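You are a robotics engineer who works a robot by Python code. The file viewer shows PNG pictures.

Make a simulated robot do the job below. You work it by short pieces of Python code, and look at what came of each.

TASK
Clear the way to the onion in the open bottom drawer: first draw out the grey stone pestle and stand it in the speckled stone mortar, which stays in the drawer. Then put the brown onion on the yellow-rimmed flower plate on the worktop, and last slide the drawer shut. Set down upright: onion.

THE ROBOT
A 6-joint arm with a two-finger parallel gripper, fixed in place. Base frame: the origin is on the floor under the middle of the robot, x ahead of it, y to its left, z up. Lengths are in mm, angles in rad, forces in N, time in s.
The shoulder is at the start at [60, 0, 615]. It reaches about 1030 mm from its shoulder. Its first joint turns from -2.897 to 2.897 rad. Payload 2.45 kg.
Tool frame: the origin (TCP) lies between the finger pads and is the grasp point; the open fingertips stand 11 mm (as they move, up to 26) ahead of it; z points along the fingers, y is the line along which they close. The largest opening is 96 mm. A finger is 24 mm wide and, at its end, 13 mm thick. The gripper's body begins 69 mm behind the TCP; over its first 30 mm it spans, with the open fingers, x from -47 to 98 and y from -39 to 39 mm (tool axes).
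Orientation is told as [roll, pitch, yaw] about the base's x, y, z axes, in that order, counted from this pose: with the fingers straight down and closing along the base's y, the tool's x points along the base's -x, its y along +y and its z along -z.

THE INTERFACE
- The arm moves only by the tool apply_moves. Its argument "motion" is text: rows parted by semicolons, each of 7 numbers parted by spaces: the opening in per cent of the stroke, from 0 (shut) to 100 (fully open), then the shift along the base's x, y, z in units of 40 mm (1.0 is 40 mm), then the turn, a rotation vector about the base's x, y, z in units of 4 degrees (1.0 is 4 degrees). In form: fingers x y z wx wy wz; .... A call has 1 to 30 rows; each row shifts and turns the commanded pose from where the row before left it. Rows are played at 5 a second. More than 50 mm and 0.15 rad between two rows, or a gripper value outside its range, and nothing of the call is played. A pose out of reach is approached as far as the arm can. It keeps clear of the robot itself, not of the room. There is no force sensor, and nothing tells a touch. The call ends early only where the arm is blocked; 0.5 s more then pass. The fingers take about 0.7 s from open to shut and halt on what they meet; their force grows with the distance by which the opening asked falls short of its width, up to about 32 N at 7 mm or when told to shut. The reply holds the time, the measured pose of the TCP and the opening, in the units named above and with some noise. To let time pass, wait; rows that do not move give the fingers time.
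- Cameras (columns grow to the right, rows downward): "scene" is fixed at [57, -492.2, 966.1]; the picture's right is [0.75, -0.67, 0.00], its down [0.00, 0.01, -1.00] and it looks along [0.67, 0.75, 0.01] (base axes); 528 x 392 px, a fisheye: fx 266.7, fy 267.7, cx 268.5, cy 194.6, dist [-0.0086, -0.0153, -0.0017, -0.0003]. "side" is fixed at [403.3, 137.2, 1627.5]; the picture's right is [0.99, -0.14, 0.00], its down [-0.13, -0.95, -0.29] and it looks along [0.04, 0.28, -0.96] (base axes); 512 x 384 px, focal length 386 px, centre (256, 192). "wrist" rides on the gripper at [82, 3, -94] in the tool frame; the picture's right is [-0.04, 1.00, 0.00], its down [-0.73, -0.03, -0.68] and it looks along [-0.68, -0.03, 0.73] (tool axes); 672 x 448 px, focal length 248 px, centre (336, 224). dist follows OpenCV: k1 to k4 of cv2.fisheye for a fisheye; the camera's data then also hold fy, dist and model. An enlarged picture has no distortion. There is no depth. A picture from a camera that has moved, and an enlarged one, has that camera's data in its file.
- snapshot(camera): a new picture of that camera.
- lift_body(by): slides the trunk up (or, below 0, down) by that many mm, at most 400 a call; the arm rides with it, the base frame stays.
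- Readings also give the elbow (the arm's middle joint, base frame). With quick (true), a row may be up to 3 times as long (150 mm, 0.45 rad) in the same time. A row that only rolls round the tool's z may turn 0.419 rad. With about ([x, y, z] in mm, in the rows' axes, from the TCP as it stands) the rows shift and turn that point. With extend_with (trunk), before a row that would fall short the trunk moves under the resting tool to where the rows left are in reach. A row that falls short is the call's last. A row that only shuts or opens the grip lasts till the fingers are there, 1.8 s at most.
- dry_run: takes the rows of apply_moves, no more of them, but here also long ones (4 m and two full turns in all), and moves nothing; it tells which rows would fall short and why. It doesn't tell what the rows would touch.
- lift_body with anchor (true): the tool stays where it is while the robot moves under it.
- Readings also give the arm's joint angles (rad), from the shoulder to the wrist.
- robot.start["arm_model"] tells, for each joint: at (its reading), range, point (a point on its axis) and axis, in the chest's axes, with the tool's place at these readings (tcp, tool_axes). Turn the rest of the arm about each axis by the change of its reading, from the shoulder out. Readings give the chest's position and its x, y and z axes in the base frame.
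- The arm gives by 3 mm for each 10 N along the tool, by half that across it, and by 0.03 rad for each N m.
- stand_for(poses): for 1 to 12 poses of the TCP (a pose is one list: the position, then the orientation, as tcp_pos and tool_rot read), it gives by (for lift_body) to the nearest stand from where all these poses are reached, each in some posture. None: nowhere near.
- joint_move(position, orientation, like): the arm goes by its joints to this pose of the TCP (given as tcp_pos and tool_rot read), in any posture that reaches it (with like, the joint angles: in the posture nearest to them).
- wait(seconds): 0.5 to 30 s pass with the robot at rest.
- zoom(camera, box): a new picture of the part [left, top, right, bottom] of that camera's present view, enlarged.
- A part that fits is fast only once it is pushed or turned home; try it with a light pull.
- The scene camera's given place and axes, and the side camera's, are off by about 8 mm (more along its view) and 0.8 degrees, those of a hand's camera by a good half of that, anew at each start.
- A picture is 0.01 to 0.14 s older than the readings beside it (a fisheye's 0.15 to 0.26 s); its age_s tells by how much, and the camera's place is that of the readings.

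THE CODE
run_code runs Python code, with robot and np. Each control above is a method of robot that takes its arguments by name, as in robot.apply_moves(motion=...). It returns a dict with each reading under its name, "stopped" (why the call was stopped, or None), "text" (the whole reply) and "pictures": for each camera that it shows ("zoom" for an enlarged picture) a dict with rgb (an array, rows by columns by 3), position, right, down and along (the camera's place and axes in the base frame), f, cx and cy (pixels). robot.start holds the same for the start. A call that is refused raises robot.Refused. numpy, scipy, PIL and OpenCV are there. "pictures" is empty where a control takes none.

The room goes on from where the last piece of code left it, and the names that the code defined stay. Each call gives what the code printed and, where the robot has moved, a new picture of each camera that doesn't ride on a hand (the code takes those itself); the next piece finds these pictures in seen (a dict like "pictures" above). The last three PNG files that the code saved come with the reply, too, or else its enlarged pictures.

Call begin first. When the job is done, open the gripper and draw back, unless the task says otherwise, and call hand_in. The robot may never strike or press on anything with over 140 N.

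Request:
begin()

```text
The code runs in /workdir/runs/start0.
clock: 0.0
tcp_pos: [435.7, -111.2, 1008.3]
tool_rot: [-0.001, -0.004, 0.001]
finger_gap: 95.9
joint angles: [0.286, 0.052, 0.0, 1.075, 0.0, 2.011, -0.286]
elbow: [119.9, -16.8, 1029.7]
trunk travel left (down, up): [-150.0, 0.0]
chest position: [-0.8, 0.3, 614.7]
chest axes: [[1.0, 0.0, 0.0], [0.0, 1.0, 0.0], [0.0, 0.0, 1.0]]
at 0 s; pictures: scene, side
```

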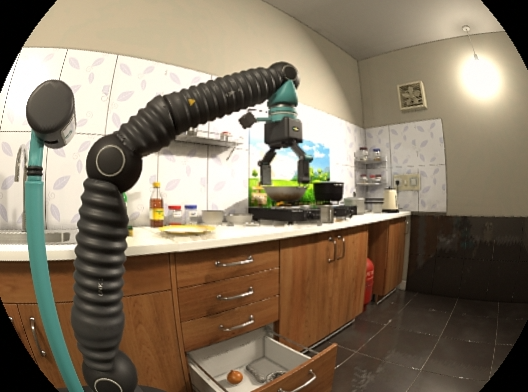

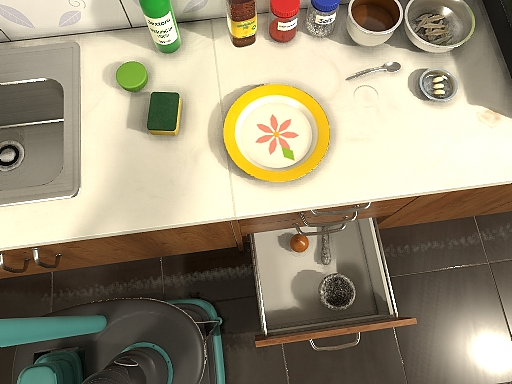

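```python
import json
from PIL import Image
s=robot.start
for k,v in s.items():
    if k!='pictures': print(k,':',v)
for k,p in s['pictures'].items():
    print(k,{a:(b if a!='rgb' else b.shape) for a,b in p.items()})
z1=robot.zoom(camera='side',box=[240,195,420,355])
z2=robot.zoom(camera='scene',box=[170,290,350,392])
w=robot.snapshot(camera='wrist')
def save(r,name,key=None):
    p=r['pictures']; p=p[key] if key else list(p.values())[0]
    Image.fromarray(p['rgb']).save(name); return p
a=save(z1,'z1.png');b=save(z2,'z2.png');c=save(w,'w.png')
for p in (a,b,c): print({a:(b if a!='rgb' else b.shape) for a,b in p.items()})
```

```text
stopped : None
text : clock: 0.0
tcp_pos: [435.7, -111.2, 1008.3]
tool_rot: [-0.001, -0.004, 0.001]
finger_gap: 95.9
joint angles: [0.286, 0.052, 0.0, 1.075, 0.0, 2.011, -0.286]
elbow: [119.9, -16.8, 1029.7]
trunk travel left (down, up): [-150.0, 0.0]
chest position: [-0.8, 0.3, 614.7]
chest axes: [[1.0, 0.0, 0.0], [0.0, 1.0, 0.0], [0.0, 0.0, 1.0]]
clock : 0.0
tcp_pos : [435.7, -111.2, 1008.3]
tool_rot : [-0.001, -0.004, 0.001]
finger_gap : 95.9
joint angles : [0.286, 0.052, 0.0, 1.075, 0.0, 2.011, -0.286]
elbow : [119.9, -16.8, 1029.7]
trunk travel left (down, up) : [-150.0, 0.0]
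chest position : [-0.8, 0.3, 614.7]
chest axes : [[1.0, 0.0, 0.0], [0.0, 1.0, 0.0], [0.0, 0.0, 1.0]]
arm_model : {'at': [0.28641, 0.05149, 0.0, 1.07512, 0.0, 2.00992, -0.28623], 'range': [[-2.86234, 2.86234], [-1.46608, 2.05949], [0.0, 0.0], [0.03491, 2.56563], [-2.86234, 2.86234], [-2.00713, 2.00713], [-3.00197, 3.00197]], 'point': [[60.0, 0.0, -174.9], [60.0, 0.0, 0.1], [66.1, -1.8, 124.7], [118.9, -17.4, 413.5], [208.8, -43.9, 502.4], [435.0, -110.5, 614.7], [435.3, -110.6, 544.7]], 'axis': [[0.0, 0.0, -1.0], [0.2824, 0.9593, 0.0], [0.0, 0.0, 0.0], [0.2824, 0.9593, 0.0], [0.8662, -0.255, 0.4298], [0.2825, 0.9593, 0.0], [0.0049, -0.0014, -1.0]], 'slides': [False, False, False, False, False, False, False], 'tcp': [436.0, -110.8, 393.1], 'tool_axes': [[-1.0, 0.0, -0.0049], [0.0001, 1.0, -0.0014], [0.0049, -0.0014, -1.0]]}
scene {'position': array([  57. , -492.2,  966.1]), 'right': array([ 0.7462, -0.6657,  0.    ]), 'down': array([ 0.0048,  0.0054, -1.    ]), 'along': array([0.6657, 0.7462, 0.0072]), 'f': 266.7, 'cx': 268.5, 'cy': 194.6, 'fy': 267.7, 'dist': array([-0.0086, -0.0153, -0.0017, -0.0003]), 'model': 'fisheye', 'age_s': 0.202, 'rgb': (392, 528, 3)}
wrist {'position': array([ 353.7, -105.9, 1101.7]), 'right': array([ 0.0416,  0.9991, -0.0016]), 'down': array([ 0.7296, -0.0293,  0.6832]), 'along': array([ 0.6825, -0.0296, -0.7302]), 'f': 247.8, 'cx': 336.0, 'cy': 224.0, 'age_s': 0.026, 'rgb': (448, 672, 3)}
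side {'position': array([ 403.3,  137.2, 1627.5]), 'right': array([ 0.9904, -0.138 ,  0.    ]), 'down': array([-0.1322, -0.949 , -0.2863]), 'along': array([ 0.0395,  0.2835, -0.9582]), 'f': 385.9, 'cx': 256.0, 'cy': 192.0, 'age_s': 0.071, 'rgb': (384, 512, 3)}
{'position': array([ 403.3,  137.2, 1627.5]), 'right': array([ 0.9904, -0.138 ,  0.    ]), 'down': array([-0.1322, -0.949 , -0.2863]), 'along': array([ 0.0395,  0.2835, -0.9582]), 'f': 926.1, 'cx': 78.4, 'cy': -7.2, 'age_s': 0.071, 'rgb': (384, 512, 3)}
{'position': array([  57. , -492.2,  966.1]), 'right': array([ 0.7462, -0.6657,  0.    ]), 'down': array([ 0.0048,  0.0054, -1.    ]), 'along': array([0.6657, 0.7462, 0.0072]), 'f': 588.7, 'cx': 291.8, 'cy': -137.5, 'age_s': 0.202, 'rgb': (528, 528, 3)}
{'position': array([ 353.7, -105.9, 1101.7]), 'right': array([ 0.0416,  0.9991, -0.0016]), 'down': array([ 0.7296, -0.0293,  0.6832]), 'along': array([ 0.6825, -0.0296, -0.7302]), 'f': 247.8, 'cx': 336.0, 'cy': 224.0, 'age_s': 0.026, 'rgb': (448, 672, 3)}
at 0 s; pictures: z1.png, z2.png, w.png
```

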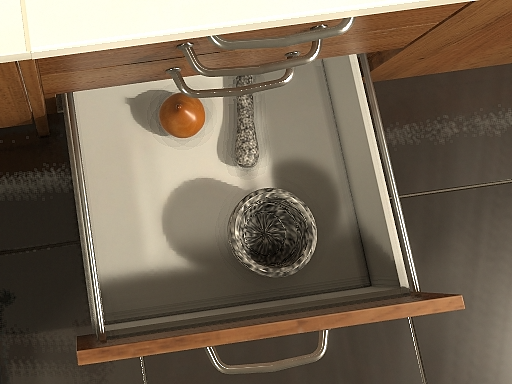

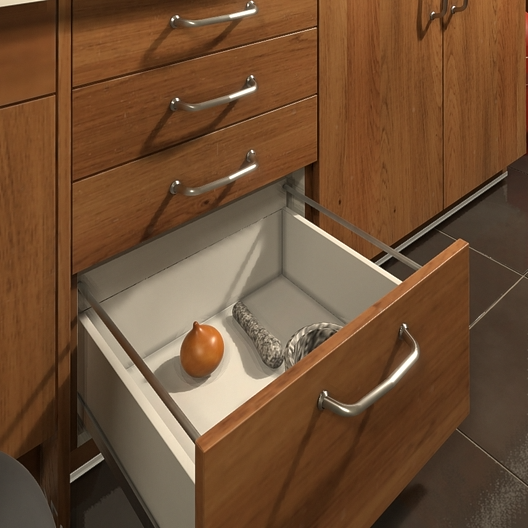

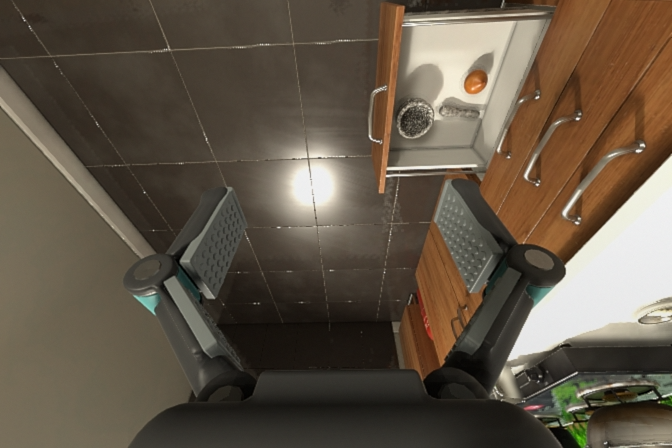

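```python
import cv2
from scipy.spatial.transform import Rotation as Rot
np.set_printoptions(precision=1,suppress=True)
def ray(p,u,v):
    if p.get('model')=='fisheye':
        K=np.array([[p['f'],0,p['cx']],[0,p['fy'],p['cy']],[0,0,1.]])
        x,y=cv2.fisheye.undistortPoints(np.array([[[u,v]]],float),K,np.array(p['dist'],float))[0,0]
    else:
        x=(u-p['cx'])/p['f']; y=(v-p['cy'])/p['f']
    d=x*np.array(p['right'])+y*np.array(p['down'])+np.array(p['along'])
    return np.array(p['position'],float),d/np.linalg.norm(d)
def tri(*obs):
    A=np.zeros((3,3));b=np.zeros(3);rs=[]
    for p,u,v in obs:
        o,d=ray(p,u,v);M=np.eye(3)-np.outer(d,d);A+=M;b+=M@o;rs.append((o,M))
    X=np.linalg.solve(A,b)
    return X,np.array([np.linalg.norm(M@(X-o)) for o,M in rs])
def onz(p,u,v,z):
    o,d=ray(p,u,v);return o+d*(z-o[2])/d[2]
def ony(p,u,v,y):
    o,d=ray(p,u,v);return o+d*(y-o[1])/d[1]
def proj(p,X):
    d=np.array(X,float)-p['position'];x,y,z=d@p['right'],d@p['down'],d@p['along']
    return np.array([p['cx']+p['f']*x/z,p['cy']+p['f']*y/z])
S1,C1=a,b
zw=robot.zoom(camera='wrist',box=[360,0,600,200]);W1=save(zw,'zw.png')
print('onion',tri((S1,182,115),(C1,202,351),(c,476,82)))
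print('onion tip',tri((S1,179,106),(C1,196,322)))
print('pestle near end',tri((S1,247,162),(C1,273,358),(c,443,109)))
print('front TL',tri((S1,77,351),(C1,203,452),(c,387,4)))
print('front TR',tri((S1,464,308),(C1,468,243),(c,379,192)))
print('handle L',tri((S1,210,347),(C1,323,400)))
print('handle R',tri((S1,324,331),(C1,403,331)))
print('h3 L',tri((S1,172,72),(C1,175,187)))
print('h3 R',tri((S1,291,56),(C1,251,156)))
print('h2 L',tri((S1,186,47),(C1,175,104)))
print('h1 L',tri((S1,212,38),(C1,175,21)))
print('mortar',tri((S1,273,232),(c,415,118)))
```

```text
onion (array([599.1, 349.7, 159.5]), array([2. , 6.3, 7.9]))
onion tip (array([593.4, 354. , 205.4]), array([3.1, 3.1]))
pestle near end (array([686.1, 264.5, 151.9]), array([4.3, 3.3, 7.5]))
front TL (array([386.4,  22.3, 362.1]), array([16.3,  8.4, 18.4]))
front TR (array([888. ,  23. , 369.6]), array([1.4, 2.2, 3.4]))
handle L (array([561.5,  16.3, 322.4]), array([0.3, 0.3]))
handle R (array([714.4,  15. , 326.1]), array([0.3, 0.3]))
h3 L (array([560.3, 364.3, 438. ]), array([2., 2.]))
h3 R (array([718.6, 363.9, 437.4]), array([1.7, 1.7]))
h2 L (array([562.6, 366. , 573.4]), array([0.7, 0.7]))
h1 L (array([560.8, 345.1, 715.8]), array([8.5, 8.5]))
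mortar (array([690.5, 152.6, 216.4]), array([5.2, 5.2]))
at 0 s; pictures: zw.png
```

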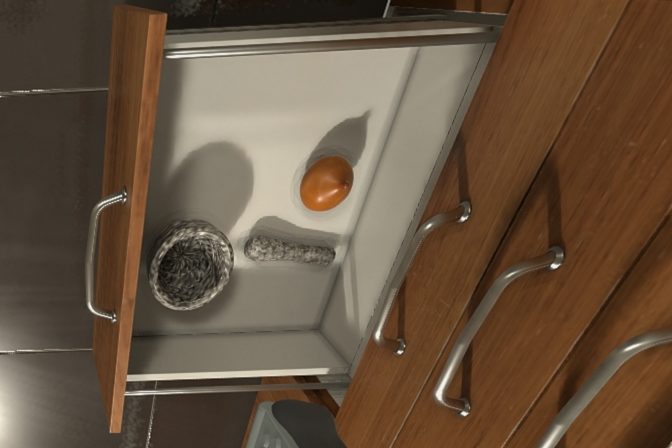

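```python
R0=np.array([[-1,0,0],[0,1,0],[0,0,-1.]])
def rpy2R(r): return Rot.from_euler('xyz',r).as_matrix()@R0
def R2rpy(R): return Rot.from_matrix(R@R0.T).as_euler('xyz')
def Rx(d): return Rot.from_euler('x',d,degrees=True).as_matrix()
def Ry(d): return Rot.from_euler('y',d,degrees=True).as_matrix()
def Rz(d): return Rot.from_euler('z',d,degrees=True).as_matrix()
ST={'r':robot.start,'g':100}
def upd(r):
    if 'tcp_pos' in r: ST['r']=r
    return r
def cur():
    r=ST['r'];return np.array(r['tcp_pos'],float),rpy2R(r['tool_rot'])
def show(r=None):
    r=r or ST['r']
    print('t',r['clock'],'tcp',r['tcp_pos'],'rot',r['tool_rot'],'gap',r['finger_gap'],'q',r['joint angles'],'elb',r['elbow'],'trunk',r['trunk travel left (down, up)'],'stopped',r['stopped'])
def rows_to(p0,Ra,p1,Rb,g,step=30,ang=5):
    dp=np.array(p1,float)-p0; rv=Rot.from_matrix(Rb@Ra.T).as_rotvec(degrees=True)
    n=int(max(1,np.ceil(np.linalg.norm(dp)/step),np.ceil(np.linalg.norm(rv)/ang)))
    return [[g,*(dp/n/40),*(rv/n/4)]]*n
def fmt(rows): return '; '.join(' '.join('%.4f'%x for x in r) for r in rows)
def play(rows,**k):
    for i in range(0,len(rows),30):
        r=upd(robot.apply_moves(motion=fmt(rows[i:i+30]),**k))
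        if r['stopped']: print('STOP',r['text']);break
    return r
def goto(p,R=None,g=None,step=30,ang=5,quiet=False):
    p0,Ra=cur()
    if R is None:R=Ra
    if g is None:g=ST['g']
    ST['g']=g
    r=play(rows_to(p0,Ra,p,R,g,step,ang))
    if not quiet: show()
    return r
def dry(poses):
    p0,Ra=cur();rows=[]
    for p,R in poses:
        rows+=rows_to(p0,Ra,p,R,ST['g'],1e5,1e5);p0,Ra=np.array(p,float),R
    print(robot.dry_run(motion=fmt(rows))['text'])
def grip(g,n=1):
    ST['g']=g;r=play([[g,0,0,0,0,0,0]]*n);show();return r
def snap(cam='wrist',name=None):
    r=robot.snapshot(camera=cam);p=list(r['pictures'].values())[0]
    if name: Image.fromarray(p['rgb']).save(name)
    return p
def zoom(cam,box,name=None):
    r=robot.zoom(camera=cam,box=[int(x) for x in box]);p=list(r['pictures'].values())[0]
    if name: Image.fromarray(p['rgb']).save(name)
    return p
RD=Rz(90)@R0
print(RD)
dry([([600,60,800],RD),([640,150,520],RD),([640,200,420],RD),([690,270,155],RD)])
```

```text
[[-0. -1.  0.]
 [-1.  0.  0.]
 [ 0.  0. -1.]]
every row is in reach
at 0 s; pictures: scene, side
```

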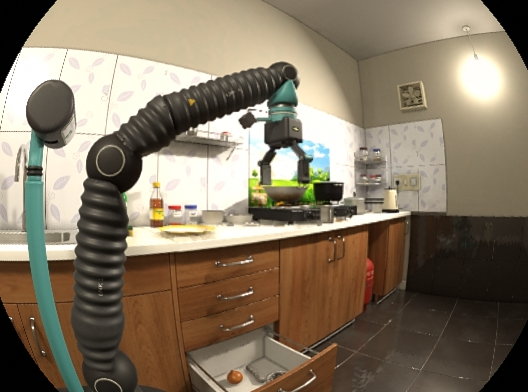

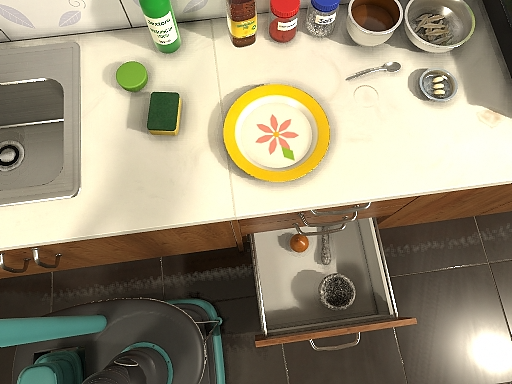

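```python
goto([470,200,1020],RD)
P1=snap('wrist','p1.png')
goto([620,200,980],RD)
P2=snap('wrist','p2.png')
```

```text
t 1.6 tcp [445.2, -6.0, 1011.9] rot [-0.01, -0.011, 0.527] gap 95.9 q [0.016, 0.035, 0.0, 1.084, -0.003, 2.007, -0.545] elb [114.4, 0.1, 1028.5] trunk [-150.0, 0.0] stopped None
t 3.1 tcp [513.1, 71.8, 993.7] rot [-0.006, -0.009, 0.917] gap 95.9 q [-0.155, 0.215, 0.0, 0.904, 0.002, 2.012, -0.761] elb [187.0, 17.2, 1014.4] trunk [-150.0, 0.0] stopped None
at 3 s; pictures: scene, side, p1.png, p2.png
```

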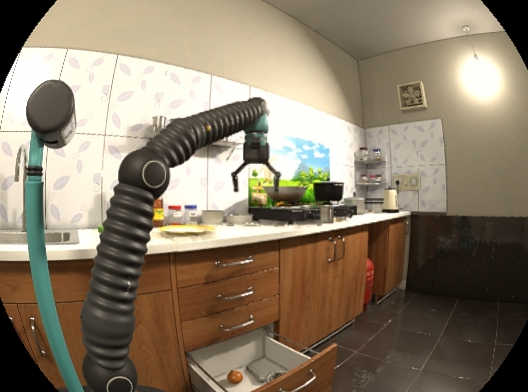

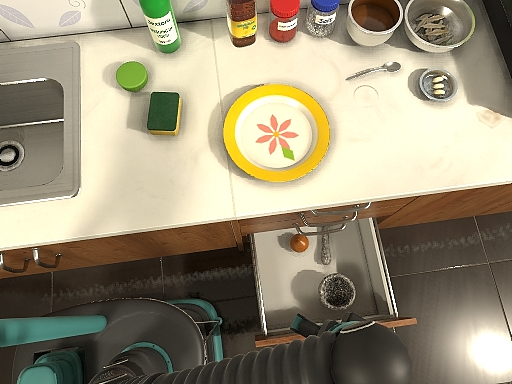

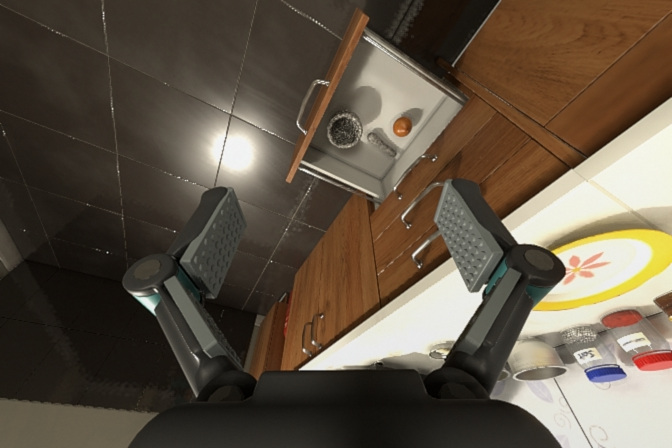

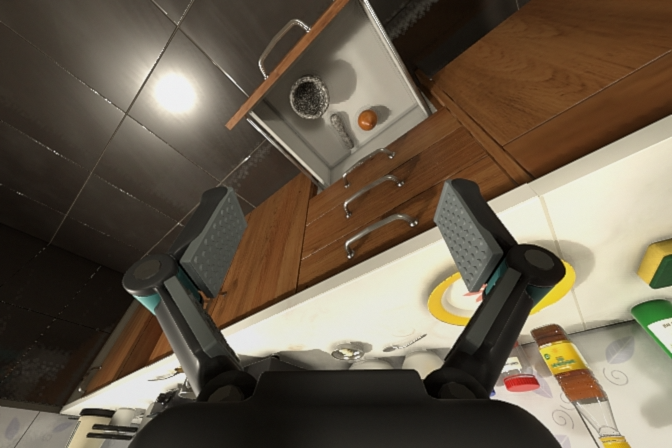

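```python
print(ST['r']['text'])
AM=robot.start['arm_model']
from scipy.optimize import least_squares
def fk(q,chest=None):
    chest=np.array(chest if chest is not None else ST['r']['chest position'],float)
    R=np.eye(3);t=np.zeros(3);pts=[]
    for i in range(7):
        a=np.array(AM['axis'][i]);p=np.array(AM['point'][i])
        pts.append(R@p+t+chest)
        if np.linalg.norm(a)<.5: continue
        Ri=Rot.from_rotvec(a/np.linalg.norm(a)*(q[i]-AM['at'][i])).as_matrix()
        t=t+R@(p-Ri@p);R=R@Ri
    return R@np.array(AM['tcp'])+t+chest,R@np.array(AM['tool_axes']).T,pts
idx=[0,1,3,4,5,6]
def ik(p,R,q0=None,chest=None):
    q0=np.array(q0 if q0 is not None else ST['r']['joint angles'],float)
    def f(x):
        q=np.zeros(7);q[idx]=x;P,Q,_=fk(q,chest)
        return np.r_[P-p,300*Rot.from_matrix(Q@R.T).as_rotvec()]
    s=least_squares(f,q0[idx]);q=np.zeros(7);q[idx]=s.x
    ok=all(AM['range'][i][0]<=q[i]<=AM['range'][i][1] for i in idx) and s.cost<1
    return q,ok
P,Q,pts=fk(ST['r']['joint angles']);print(P,np.round(R2rpy(Q),3).tolist(),pts)
def play(rows,**k):
    for i in range(0,len(rows),30):
        r=upd(robot.apply_moves(motion=fmt(rows[i:i+30]),**k))
        t=r['text']
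        extra=[l for l in t.split('\n') if l.split(':')[0] not in ('clock','tcp_pos','tool_rot','finger_gap','joint angles','elbow','trunk travel left (down, up)','chest position','chest axes')]
        if extra: print('NOTE',extra)
        if r['stopped'] or any('short' in e for e in extra): print('STOP',r['stopped']);break
    return r
goto([580,90,850],RD)
goto([640,180,560],RD)
P3=snap('wrist','p3.png')
```

```text
clock: 3.1
tcp_pos: [513.1, 71.8, 993.7]
tool_rot: [-0.006, -0.009, 0.917]
finger_gap: 95.9
joint angles: [-0.155, 0.215, 0.0, 0.904, 0.002, 2.012, -0.761]
elbow: [187.0, 17.2, 1014.4]
out of reach, approached as far as the arm can: row 5 (row 5: joint 5 at its end (1 is at the shoulder); short by 12.0 mm and 0.052 rad)
joints allow a turn about the tool's z of: [3.665, -2.094]
trunk travel left (down, up): [-150.0, 0.0]
chest position: [-0.8, 0.4, 614.7]
chest axes: [[1.0, 0.0, 0.0], [0.0, 1.0, -0.0001], [0.0, 0.0001, 1.0]]
[511.8  71.5 994.8] [-0.006, -0.009, 0.917] [array([ 59.2,   0.4, 439.8]), array([ 59.2,   0.4, 614.8]), array([ 85.4,   4.5, 736.7]), array([ 185.6,   20.1, 1012.7]), array([ 277.5,   34.4, 1102.3]), array([ 509.6,   70.7, 1216.4]), array([ 510.3,   71. , 1146.4])]
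NOTE ["joints allow a turn about the tool's z of: [4.363, -1.571]"]
t 5.1 tcp [580.0, 92.0, 851.6] rot [0.0, -0.006, 1.569] gap 95.9 q [-0.171, 0.262, 0.0, 1.239, 0.003, 1.637, -1.396] elb [205.7, 24.2, 1004.5] trunk [-150.0, 0.0] stopped None
NOTE ["joints allow a turn about the tool's z of: [4.189, -1.745]"]
t 7.8 tcp [641.3, 176.5, 560.2] rot [-0.003, 0.007, 1.567] gap 95.9 q [-0.297, 0.569, 0.0, 1.539, -0.009, 1.031, -1.267] elb [307.0, 76.7, 945.1] trunk [-150.0, 0.0] stopped None
at 8 s; pictures: scene, side, p3.png
```

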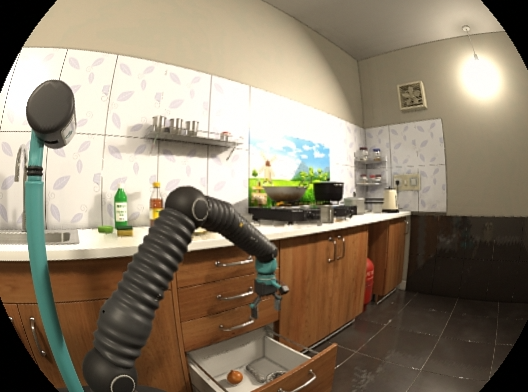

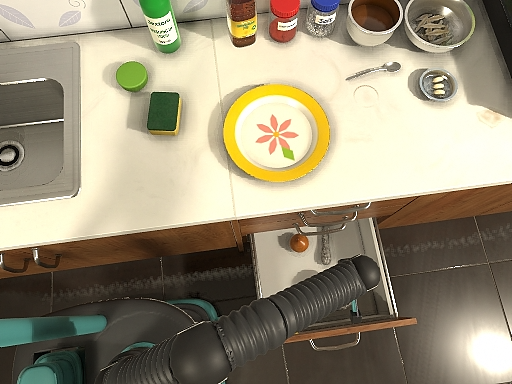

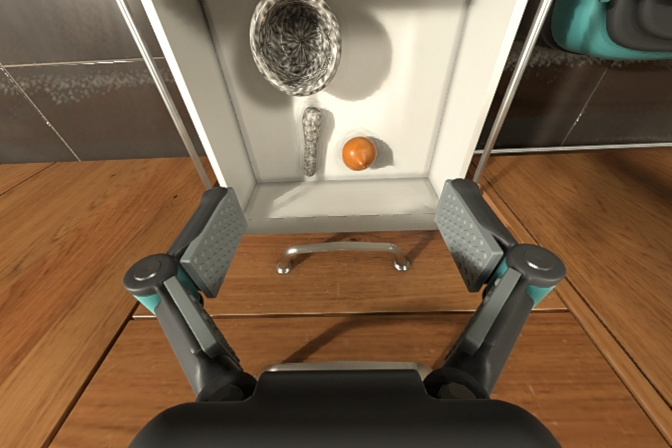

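```python
def play(rows,**k):
    for i in range(0,len(rows),30):
        r=upd(robot.apply_moves(motion=fmt(rows[i:i+30]),**k))
        t=r['text']
        extra=[l for l in t.split('\n') if l.split(':')[0] not in ('clock','tcp_pos','tool_rot','finger_gap','joint angles','elbow','trunk travel left (down, up)','chest position','chest axes',"joints allow a turn about the tool's z of")]
        if extra: print('NOTE',extra)
        if r['stopped'] or any('short' in e for e in extra): print('STOP',r['stopped']);break
    return r
goto([560,180,450],Rx(-15)@RD)
A0=snap('wrist'); A1=zoom('wrist',[100,20,400,220],'a1.png')
goto([760,180,450],Rx(-15)@RD)
B0=snap('wrist'); B1=zoom('wrist',[280,20,580,220],'b1.png')
Image.fromarray(np.vstack([A0['rgb'],B0['rgb']])).save('ab.png')
```

```text
t 9.1 tcp [559.1, 182.0, 448.1] rot [0.003, 0.257, 1.571] gap 95.9 q [-0.445, 0.621, 0.0, 1.817, -0.312, 0.843, -0.902] elb [309.5, 119.6, 928.3] trunk [-150.0, 0.0] stopped None
t 10.9 tcp [759.8, 177.6, 450.5] rot [0.003, 0.262, 1.573] gap 95.9 q [-0.325, 1.023, 0.0, 1.004, -0.264, 1.216, -1.143] elb [415.0, 120.3, 797.2] trunk [-150.0, 0.0] stopped None
at 11 s; pictures: scene, side, a1.png, b1.png, ab.png
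```

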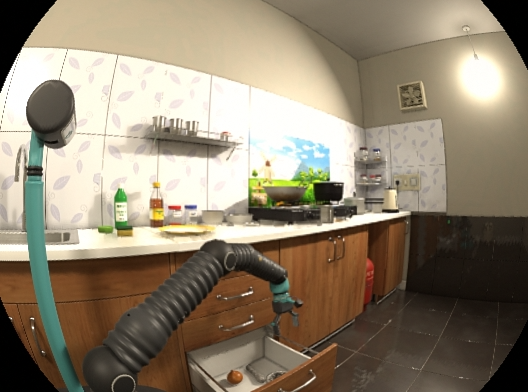

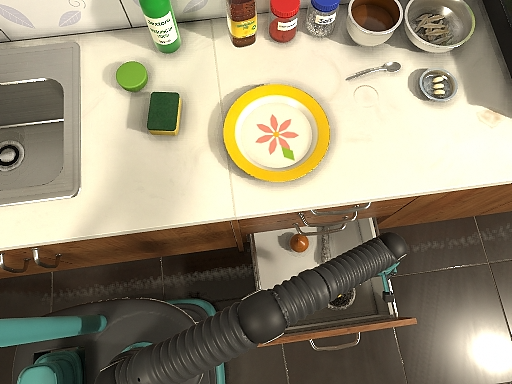

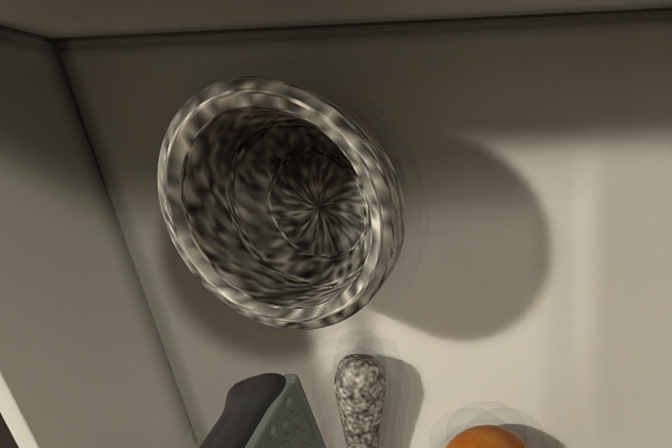

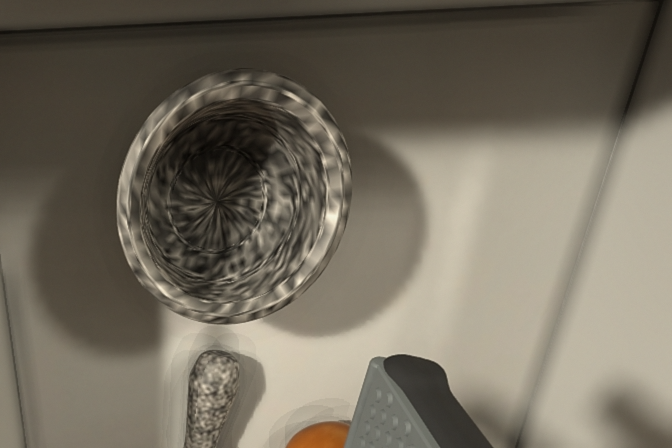

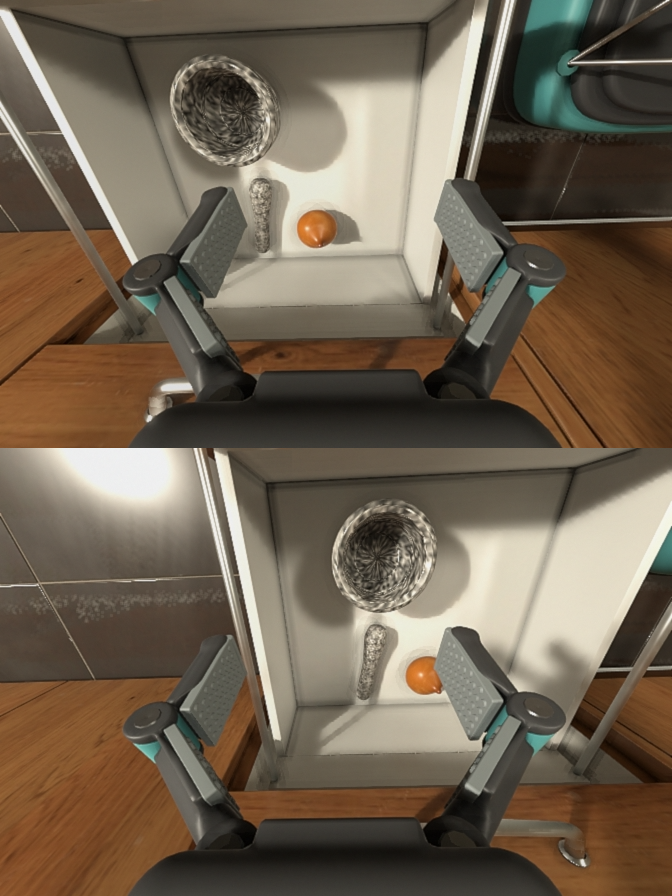

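```python
print('mortar floor centre',tri((A1,319,208),(B1,217,200)))
print('floor corner front +x',tri((A0,127,38),(B0,271,36)))
print('floor corner front -x',tri((A0,427,24),(B0,573,20)))
print('pestle thick',tri((A1,360,378),(B1,214,375)))
print('pestle thin',tri((A0,263,246),(B0,363,245)))
print('onion tip',tri((A0,320,245),(B0,438,243)))
# rim fit
def fit_circle(obs,x0):
    def f(x):
        r=[]
        for p,pts in obs:
            for u,v in pts:
                X=onz(p,u,v,x[2]);r.append(np.hypot(X[0]-x[0],X[1]-x[1])-x[3])
        return r
    s=least_squares(f,x0);return s.x,np.std(s.fun)
print('rim inner',fit_circle([(A1,[(182,180),(250,106),(369,220),(290,305),(205,258),(330,138)]),(B1,[(142,200),(240,99),(327,185),(225,302),(300,265),(175,130)])],[690,150,220,45]))
print('rim outer',fit_circle([(A1,[(158,180),(245,77),(290,328),(190,270)]),(B1,[(243,69),(352,185),(225,324),(118,205)])],[690,150,220,55]))
goto([660,200,420],Rx(-15)@RD)
C0=snap('wrist','c0.png'); C1z=zoom('wrist',[260,140,440,260],'c1.png')
```

```text
mortar floor centre (array([699.2, 146.7, 157.5]), array([0.1, 0.1]))
floor corner front +x (array([846.7,  48.7, 137.7]), array([1.3, 1.3]))
floor corner front -x (array([430.2,  46.3, 128.4]), array([0.4, 0.4]))
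pestle thick (array([695.7, 269.9, 150.4]), array([1.2, 1.2]))
pestle thin (array([715.3, 392.8, 143.2]), array([0.9, 0.9]))
onion tip (array([593.9, 354.8, 203.5]), array([0.4, 0.4]))
rim inner (array([699.1, 146.3, 225.9,  51. ]), np.float64(1.0176123172625064))
rim outer (array([699.3, 146.8, 224.9,  64.2]), np.float64(0.8196560344801515))
t 12.2 tcp [659.9, 202.5, 420.0] rot [-0.004, 0.263, 1.572] gap 95.9 q [-0.408, 0.85, 0.0, 1.449, -0.298, 0.967, -0.979] elb [371.4, 134.3, 859.8] trunk [-150.0, 0.0] stopped None
at 12 s; pictures: scene, side, c0.png, c1.png
```

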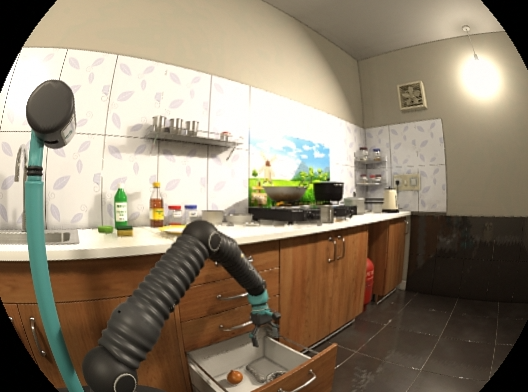

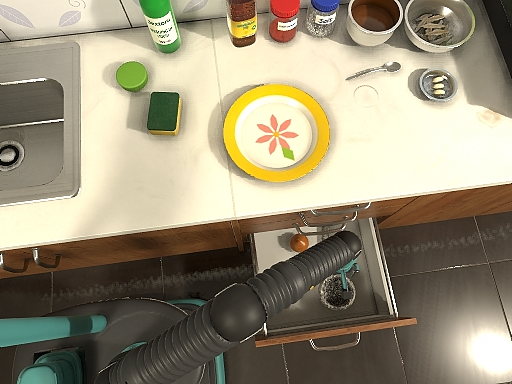

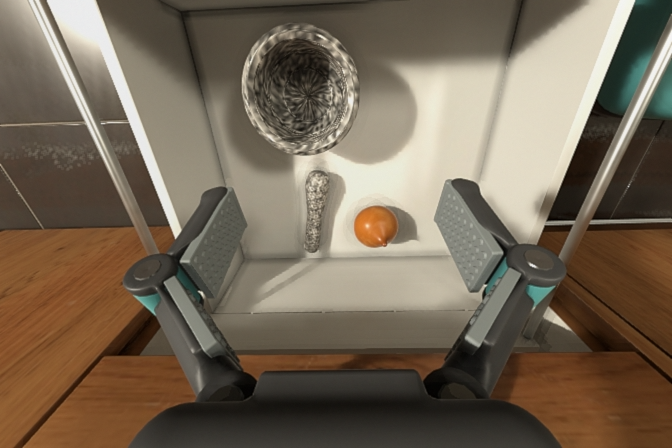

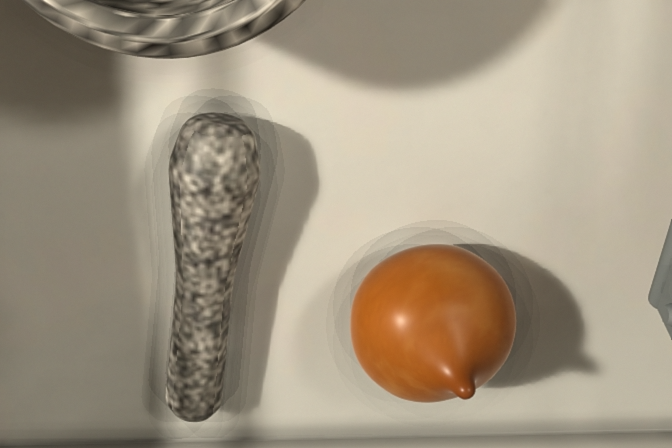

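```python
for nm,(u1,v1,u2,v2,z) in dict(thick=(169,165,259,165,150),mid=(174,265,236,265,148),neck=(171,320,229,320,147),thin=(166,390,223,390,146),onion=(351,320,516,320,162)).items():
    a_=onz(C1z,u1,v1,z);b_=onz(C1z,u2,v2,z);print(nm,(a_+b_)/2,np.linalg.norm(a_-b_))
print(onz(C1z,216,113,150),onz(C1z,193,421,146))
print('onion tip',tri((A0,320,245),(B0,438,243),(C1z,465,392),(P3,364,166)))
print('handle3 +x base',tri((P3,283,268),(A0,158,404)))
print('handle3 -x base',tri((P3,403,265),(B0,574,405)))
print('handle3 bar',onz(P3,343,246,436), onz(P3,343,241,436))
print('face bottom',ony(P3,343,232,365),ony(C0,343,354,365),ony(A0,343,341,365))
print('face bottom corner',tri((A0,47,345),(C0,106,356),(B0,213,343)))
goto([660,150,480],RD)
g=zoom('scene',[215,245,315,365],'g.png');G=g
print(G['f'],G['cx'],G['cy'])
p0,Ra=cur()
im=G['rgb'].copy()
for t in [(0,0,0),(98,39,-69),(98,-39,-69),(-47,39,-69),(-47,-39,-69),(82,3,-94),(0,0,-222)]:
    u,v=proj(G,p0+Ra@np.array(t));cv2.circle(im,(int(u),int(v)),2,(255,0,0),-1)
Image.fromarray(im).resize((1056,1056)).save('g.png')
```

```text
thick [695.9 275.  150. ] 38.85577997116467
mid [703.5 323.1 148. ] 28.40954147431996
neck [708.1 352.1 147. ] 27.490008270573657
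thin [713.9 391.7 146. ] 28.22339019767849
onion [600.2 346.9 162. ] 74.55580028212077
[693.4 252.3 150. ] [716.2 410.1 146. ]
onion tip (array([593.8, 353.4, 205.7]), array([0.4, 1.1, 3.8, 3.6]))
handle3 +x base (array([724.9, 367.7, 442.1]), array([1.3, 1.3]))
handle3 -x base (array([560.1, 369.2, 443.7]), array([1.3, 1.3]))
handle3 bar [640.3 334.5 436. ] [640.1 325.2 436. ]
face bottom [640.1 365.  378.7] [659.  365.  382.2] [557.8 365.  381.8]
face bottom corner (array([913.3, 382.7, 368.2]), array([2.2, 3.5, 1.3]))
t 13.5 tcp [658.3, 149.2, 481.3] rot [0.0, 0.0, 1.574] gap 95.9 q [-0.244, 0.682, 0.0, 1.567, 0.0, 0.888, -1.33] elb [345.9, 73.3, 911.3] trunk [-150.0, 0.0] stopped None
928.4 278.7 -177.0
at 13 s; pictures: scene, side, g.png
```

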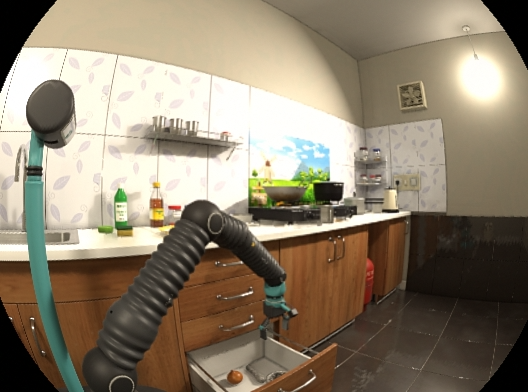

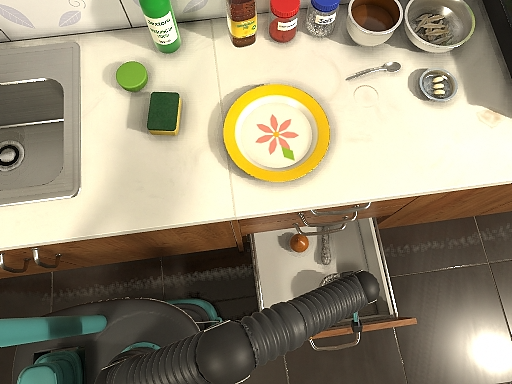

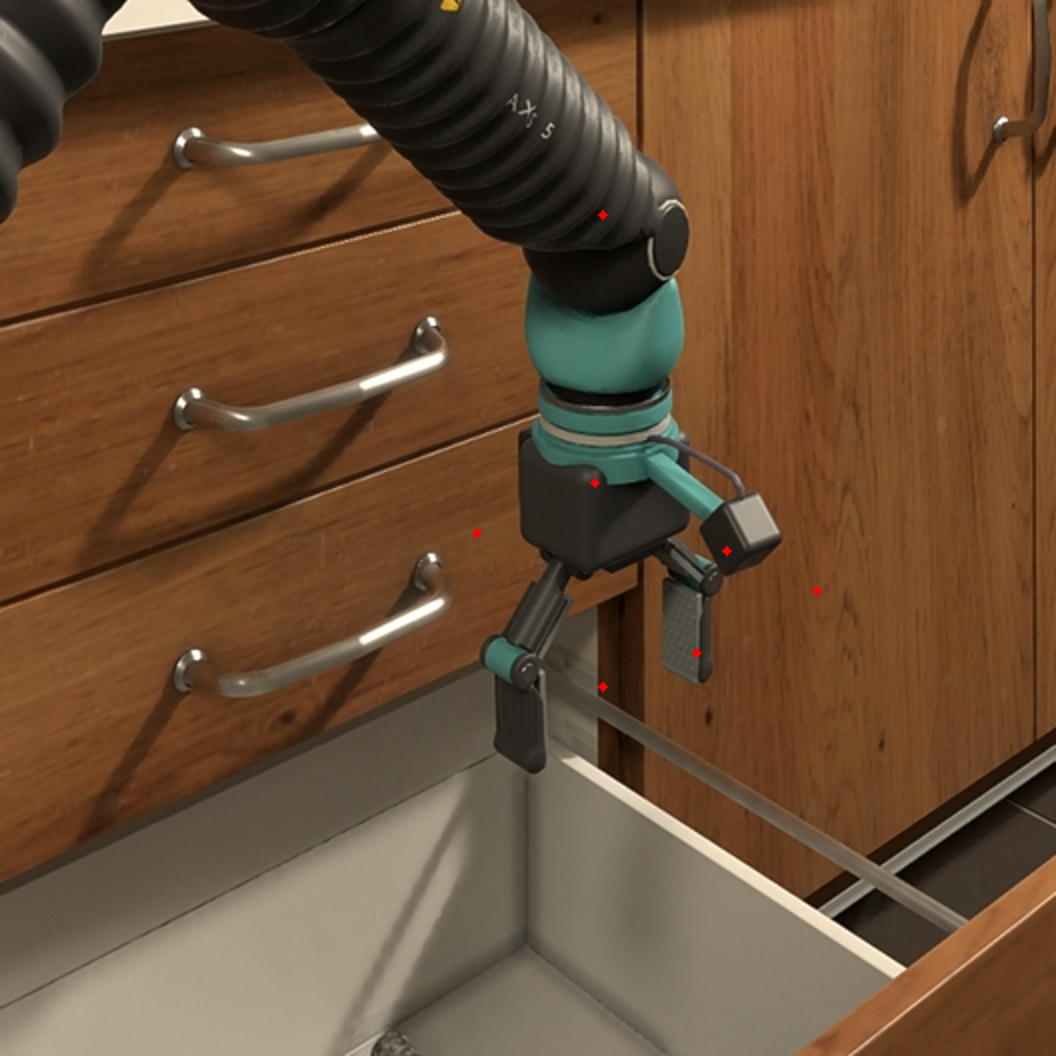

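```python
RP=Rz(-8.2)@Rx(9)@RD
goto([692,245,340],RP,g=62)
goto([699,292,230],RP,step=20)
D0=snap('wrist','d0.png')
g=zoom('scene',[200,300,320,392],'g.png')
print(ST['r']['elbow'])
```

```text
t 15.1 tcp [691.1, 244.8, 342.4] rot [-0.002, -0.152, 1.426] gap 60.0 q [-0.325, 0.984, 0.0, 1.401, 0.211, 0.696, -1.26] elb [409.4, 120.0, 813.2] trunk [-150.0, 0.0] stopped None
t 17.0 tcp [699.5, 292.3, 226.4] rot [0.004, -0.159, 1.427] gap 60.0 q [-0.382, 1.239, 0.0, 1.199, 0.239, 0.639, -1.232] elb [439.2, 149.5, 714.0] trunk [-150.0, 0.0] stopped None
[439.2, 149.5, 714.0]
at 17 s; pictures: scene, side, d0.png, g.png
```

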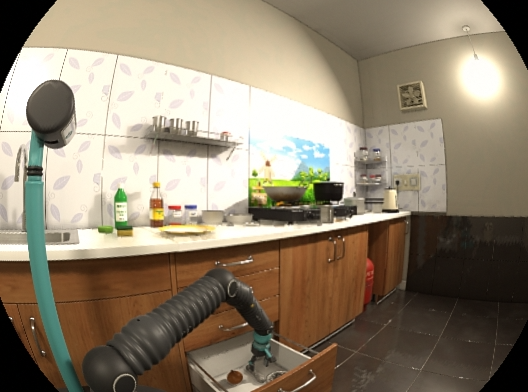

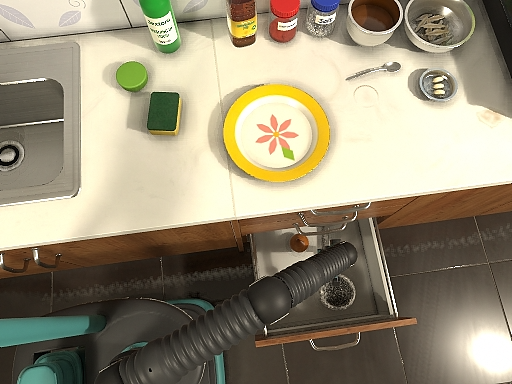

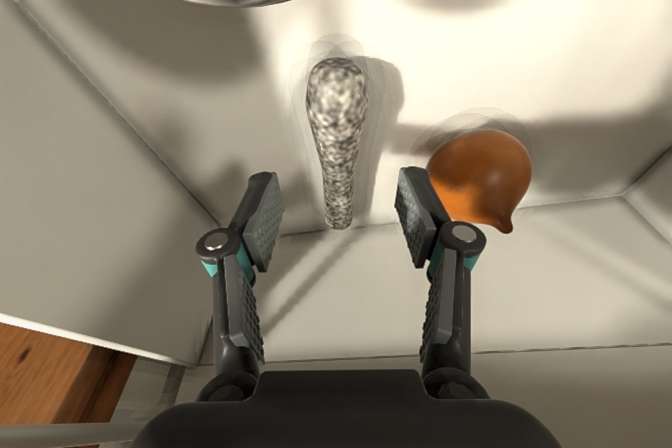

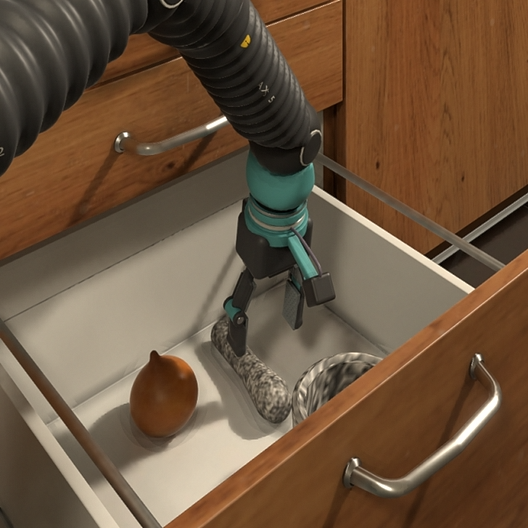

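```python
def sph(p,u1,v1,u2,v2):
    o,d1=ray(p,u1,v1);o,d2=ray(p,u2,v2);d=(d1+d2);d/=np.linalg.norm(d)
    return o,d,np.sin(np.arccos(d1@d2)/2)
X,r=tri((D0,337,88),(C1z,214,157),(A1,360,378),(B1,214,375));print(X,r)
for p,a_ in ((D0,(307,92,368,92)),(C1z,(169,160,259,160))):
    o,d,s_=sph(p,*a_);print(np.linalg.norm(X-o)*s_*2)
print(tri((D0,338,222),(C1z,194,400),(A0,263,246),(B0,363,245)))
print('tip',tri((D0,507,228),(C1z,465,392),(A0,320,245),(B0,438,243)))
print('back corner -x',tri((D0,624,194),(A0,403,255),(C0,447,256)))
```

```text
[695.2 269.7 147.1] [5.4 2.6 1.5 2.4]
37.96622278773425
38.72312341448041
(array([714.7, 392.6, 147.5]), array([0.9, 3.5, 3. , 1.5]))
tip (array([592.7, 354.4, 205.2]), array([3.2, 3.1, 1.5, 1.7]))
back corner -x (array([440.8, 425.3, 136.5]), array([ 9.4,  9.7, 17.3]))
at 17 s; pictures: none, as the robot has not moved
```

```python
CMD=[cur()[0]+np.array([0,0,1.0]),RP.copy()]
def mv(p,R=None,g=None,step=30,ang=5,quiet=False):
    p0,Ra=CMD
    if R is None:R=Ra
    if g is None:g=ST['g']
    ST['g']=g
    r=play(rows_to(p0,Ra,p,R,g,step,ang))
    pm,Rm=cur();e=pm-np.array(p,float);er=Rot.from_matrix(Rm@R.T).as_rotvec(degrees=True)
    CMD[0],CMD[1]=np.array(p,float),R
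    if r['stopped'] or 'short' in r['text']: CMD[0],CMD[1]=pm,Rm
    if not quiet: show();print('  err',e,er)
    return r
mv([701,308,185],RP,step=12)
mv([701.5,311,162],RP,step=8)
D1=snap('wrist','d1.png')
g=zoom('scene',[215,325,295,392],'g.png')
```

```text
t 18.3 tcp [701.1, 307.7, 186.1] rot [0.004, -0.159, 1.427] gap 60.0 q [-0.403, 1.339, 0.0, 1.1, 0.237, 0.635, -1.211] elb [439.6, 163.2, 673.0] trunk [-150.0, 0.0] stopped None
  err [ 0.1 -0.3  1.1] [ 0.1  0.2 -0. ]
t 19.2 tcp [701.1, 309.9, 162.7] rot [0.006, -0.159, 1.427] gap 60.0 q [-0.407, 1.393, 0.0, 1.049, 0.237, 0.632, -1.21] elb [443.7, 165.4, 650.5] trunk [-150.0, 0.0] stopped None
  err [-0.4 -1.1  0.7] [0.2 0.3 0. ]
at 19 s; pictures: scene, side, d1.png, g.png
```

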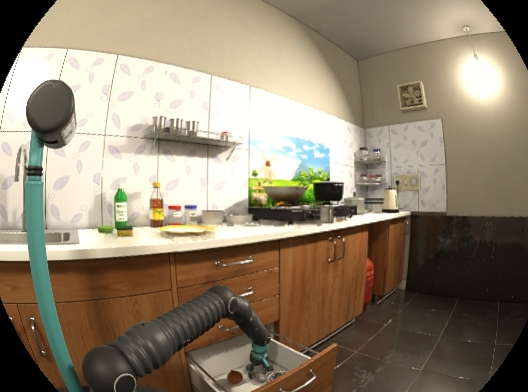

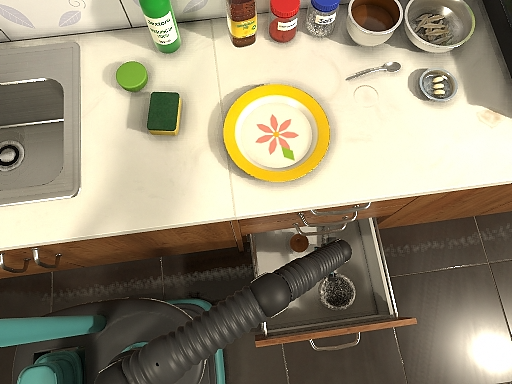

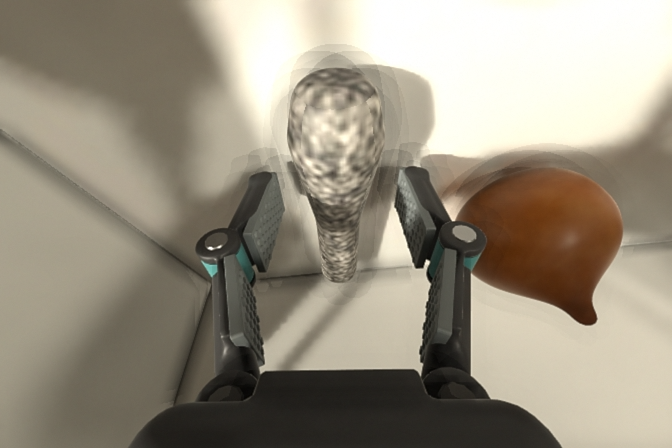

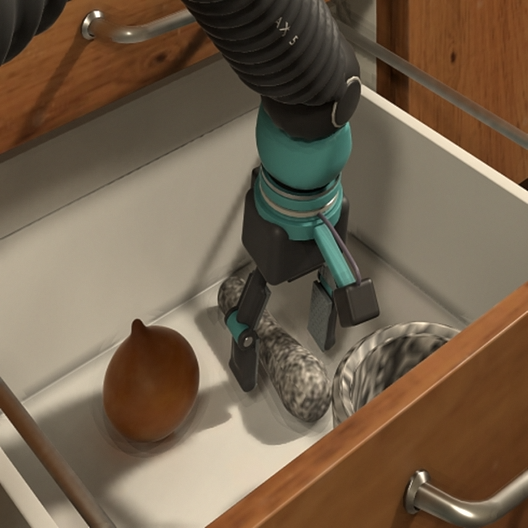

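```python
mv([703.3,318,161],RP,step=8)
grip(45);grip(0,2)
D2=snap('wrist','d2.png')
mv([701,306,190],RP,step=8)
D3=snap('wrist','d3.png')
g=zoom('scene',[215,325,295,392],'g.png')
```

```text
t 19.9 tcp [704.2, 318.9, 161.3] rot [0.004, -0.159, 1.427] gap 60.0 q [-0.415, 1.407, 0.0, 1.019, 0.232, 0.646, -1.194] elb [440.1, 169.3, 644.8] trunk [-150.0, 0.0] stopped None
  err [0.9 0.9 0.3] [ 0.1  0.2 -0. ]
t 20.7 tcp [704.8, 316.1, 161.5] rot [0.004, -0.159, 1.427] gap 42.8 q [-0.415, 1.407, 0.0, 1.018, 0.23, 0.648, -1.194] elb [442.9, 167.3, 641.9] trunk [-150.0, 0.0] stopped None
t 21.4 tcp [704.6, 316.1, 161.6] rot [0.006, -0.159, 1.427] gap 31.6 q [-0.415, 1.407, 0.0, 1.018, 0.23, 0.649, -1.192] elb [442.9, 167.3, 641.9] trunk [-150.0, 0.0] stopped None
t 22.6 tcp [700.0, 305.6, 189.8] rot [0.006, -0.157, 1.427] gap 31.6 q [-0.401, 1.325, 0.0, 1.117, 0.237, 0.634, -1.213] elb [441.1, 162.4, 679.0] trunk [-150.0, 0.0] stopped None
  err [-1.  -0.4 -0.2] [0.  0.3 0. ]
at 23 s; pictures: scene, side, d2.png, d3.png, g.png
```

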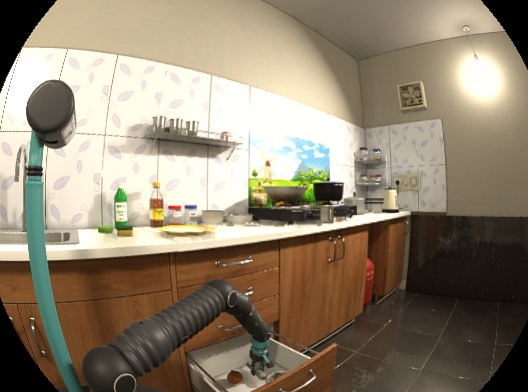

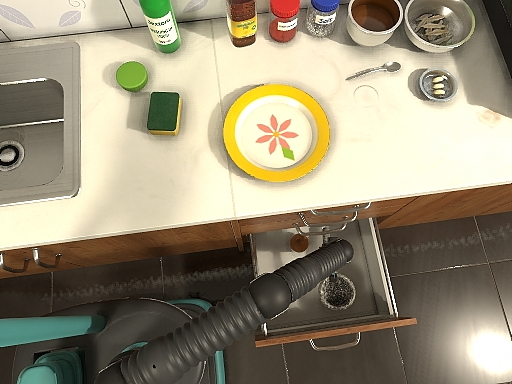

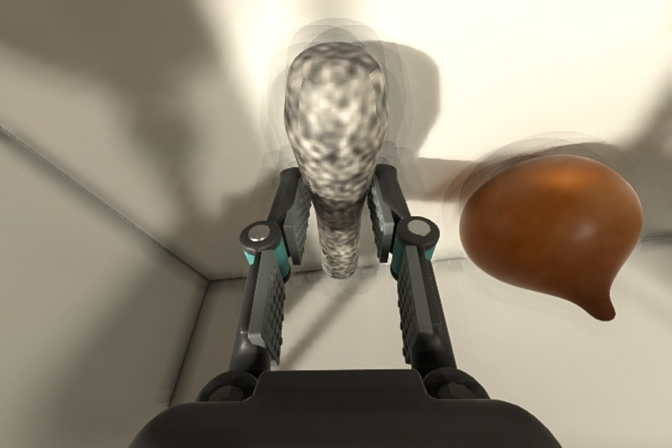

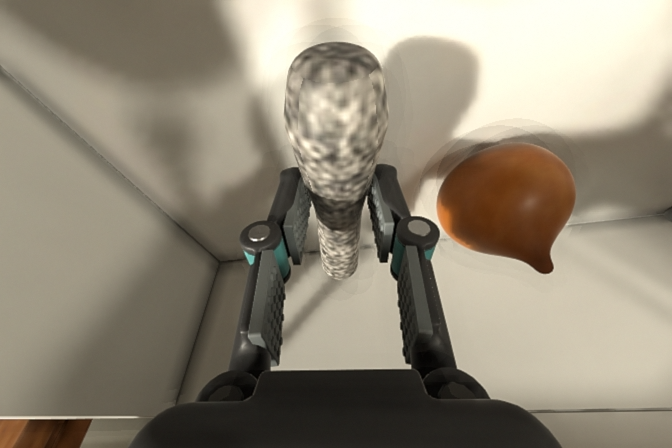

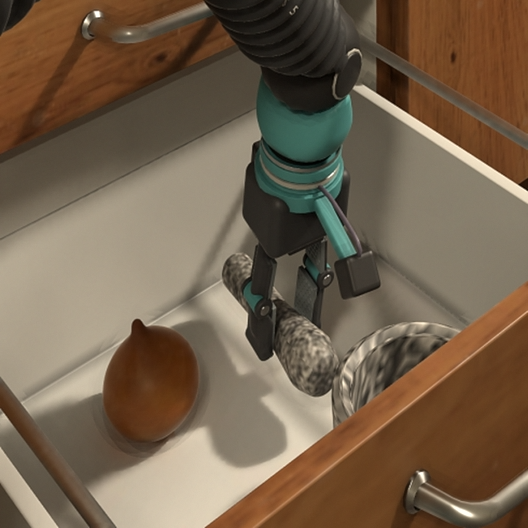

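```python
def RT(az,tilt):
    # az: azimuth (deg) opposite to camera side; tilt>0: fingers point toward az
    return Rz(az-90)@Rx(tilt)@RD
seq=[([698,288,275],RP),([630,225,285],RT(65,9)),([540,175,270],RT(45,9)),([540,175,162],RT(45,9)),([580,215,162],RT(45,-22)),([580,215,260],RT(45,-22)),([600,200,340],RT(0,0)),([650,170,380],RT(-45,40)),([731,115,280],RT(-45,40))]
q=None
for p,R in seq:
    q,ok=ik(np.array(p,float),R,q);print(p,np.round(q,2).tolist(),ok,fk(q)[2][5],fk(q)[2][3])
dry(seq)
mv(*seq[0],step=15)
mv(*seq[1],step=20,ang=4)
mv(*seq[2],step=20,ang=4)
E0=snap('wrist','e0.png')
```

```text
[698, 288, 275] [-0.38, 1.14, 0.0, 1.26, 0.22, 0.67, -1.22] True [693.1 253.8 493.9] [426.1 147.1 751.6]
[630, 225, 285] [-0.33, 0.97, 0.0, 1.66, 0.28, 0.42, -1.05] True [615.4 193.6 503.9] [404.1 120.2 818.6]
[540, 175, 270] [-0.32, 0.88, 0.0, 2.01, 0.56, 0.13, -1.02] True [515.6 150.5 488.9] [387.2 108.3 850.6]
[540, 175, 162] [-0.32, 1.13, 0.0, 1.89, 1.8, 0.07, -2.26] True [515.5 150.5 380.9] [432.7 123.3 757. ]
[580, 215, 162] [-0.44, 1.32, 0.0, 1.3, 2.98, -0.9, -3.36] False [638.7 273.7 367.5] [432.9 176.6 679.3]
[580, 215, 260] [-0.44, 1.12, 0.0, 1.43, 2.99, -0.97, -3.37] False [638.7 273.7 465.5] [413.6 167.6 760.7]
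[600, 200, 340] [-0.35, 0.84, 0.0, 1.74, 3.14, -0.57, -2.79] False [600.  200.  561.6] [374.4 116.7 863.7]
[650, 170, 380] [-0.5, 0.84, 0.0, 1.79, 1.92, -0.72, -0.81] True [549.3 270.7 549.8] [353.1 162.5 864.2]
[731, 115, 280] [-0.36, 1.1, 0.0, 1.53, 1.8, -0.65, -0.82] True [630.3 215.7 449.8] [423.8 137.9 766.6]
would fall short: row 5, 6, 7 (row 5: the arm can't take that pose from this posture; short by 55.0 mm and 0.524 rad; another posture of the arm reaches the last pose; with extend_with the robot looks for a place from which the rows are in reach)
t 24.3 tcp [698.1, 287.5, 276.4] rot [0.006, -0.157, 1.427] gap 31.6 q [-0.38, 1.14, 0.0, 1.265, 0.227, 0.674, -1.222] elb [427.6, 149.0, 750.5] trunk [-150.0, 0.0] stopped None
  err [ 0.1 -0.5  1.4] [0.  0.3 0. ]
t 25.6 tcp [627.8, 224.2, 285.3] rot [-0.004, -0.162, 1.129] gap 31.6 q [-0.335, 0.96, 0.0, 1.676, 0.293, 0.407, -1.058] elb [403.7, 118.1, 822.5] trunk [-150.0, 0.0] stopped None
  err [-2.2 -0.8  0.3] [ 0.2 -0.3 -0.3]
t 27.2 tcp [543.0, 175.1, 271.2] rot [0.003, -0.159, 0.786] gap 31.6 q [-0.314, 0.876, 0.0, 2.009, 0.576, 0.141, -1.038] elb [385.5, 105.8, 850.0] trunk [-150.0, 0.0] stopped None
  err [3.  0.1 1.2] [0.2 0.  0.1]
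at 27 s; pictures: scene, side, e0.png
```

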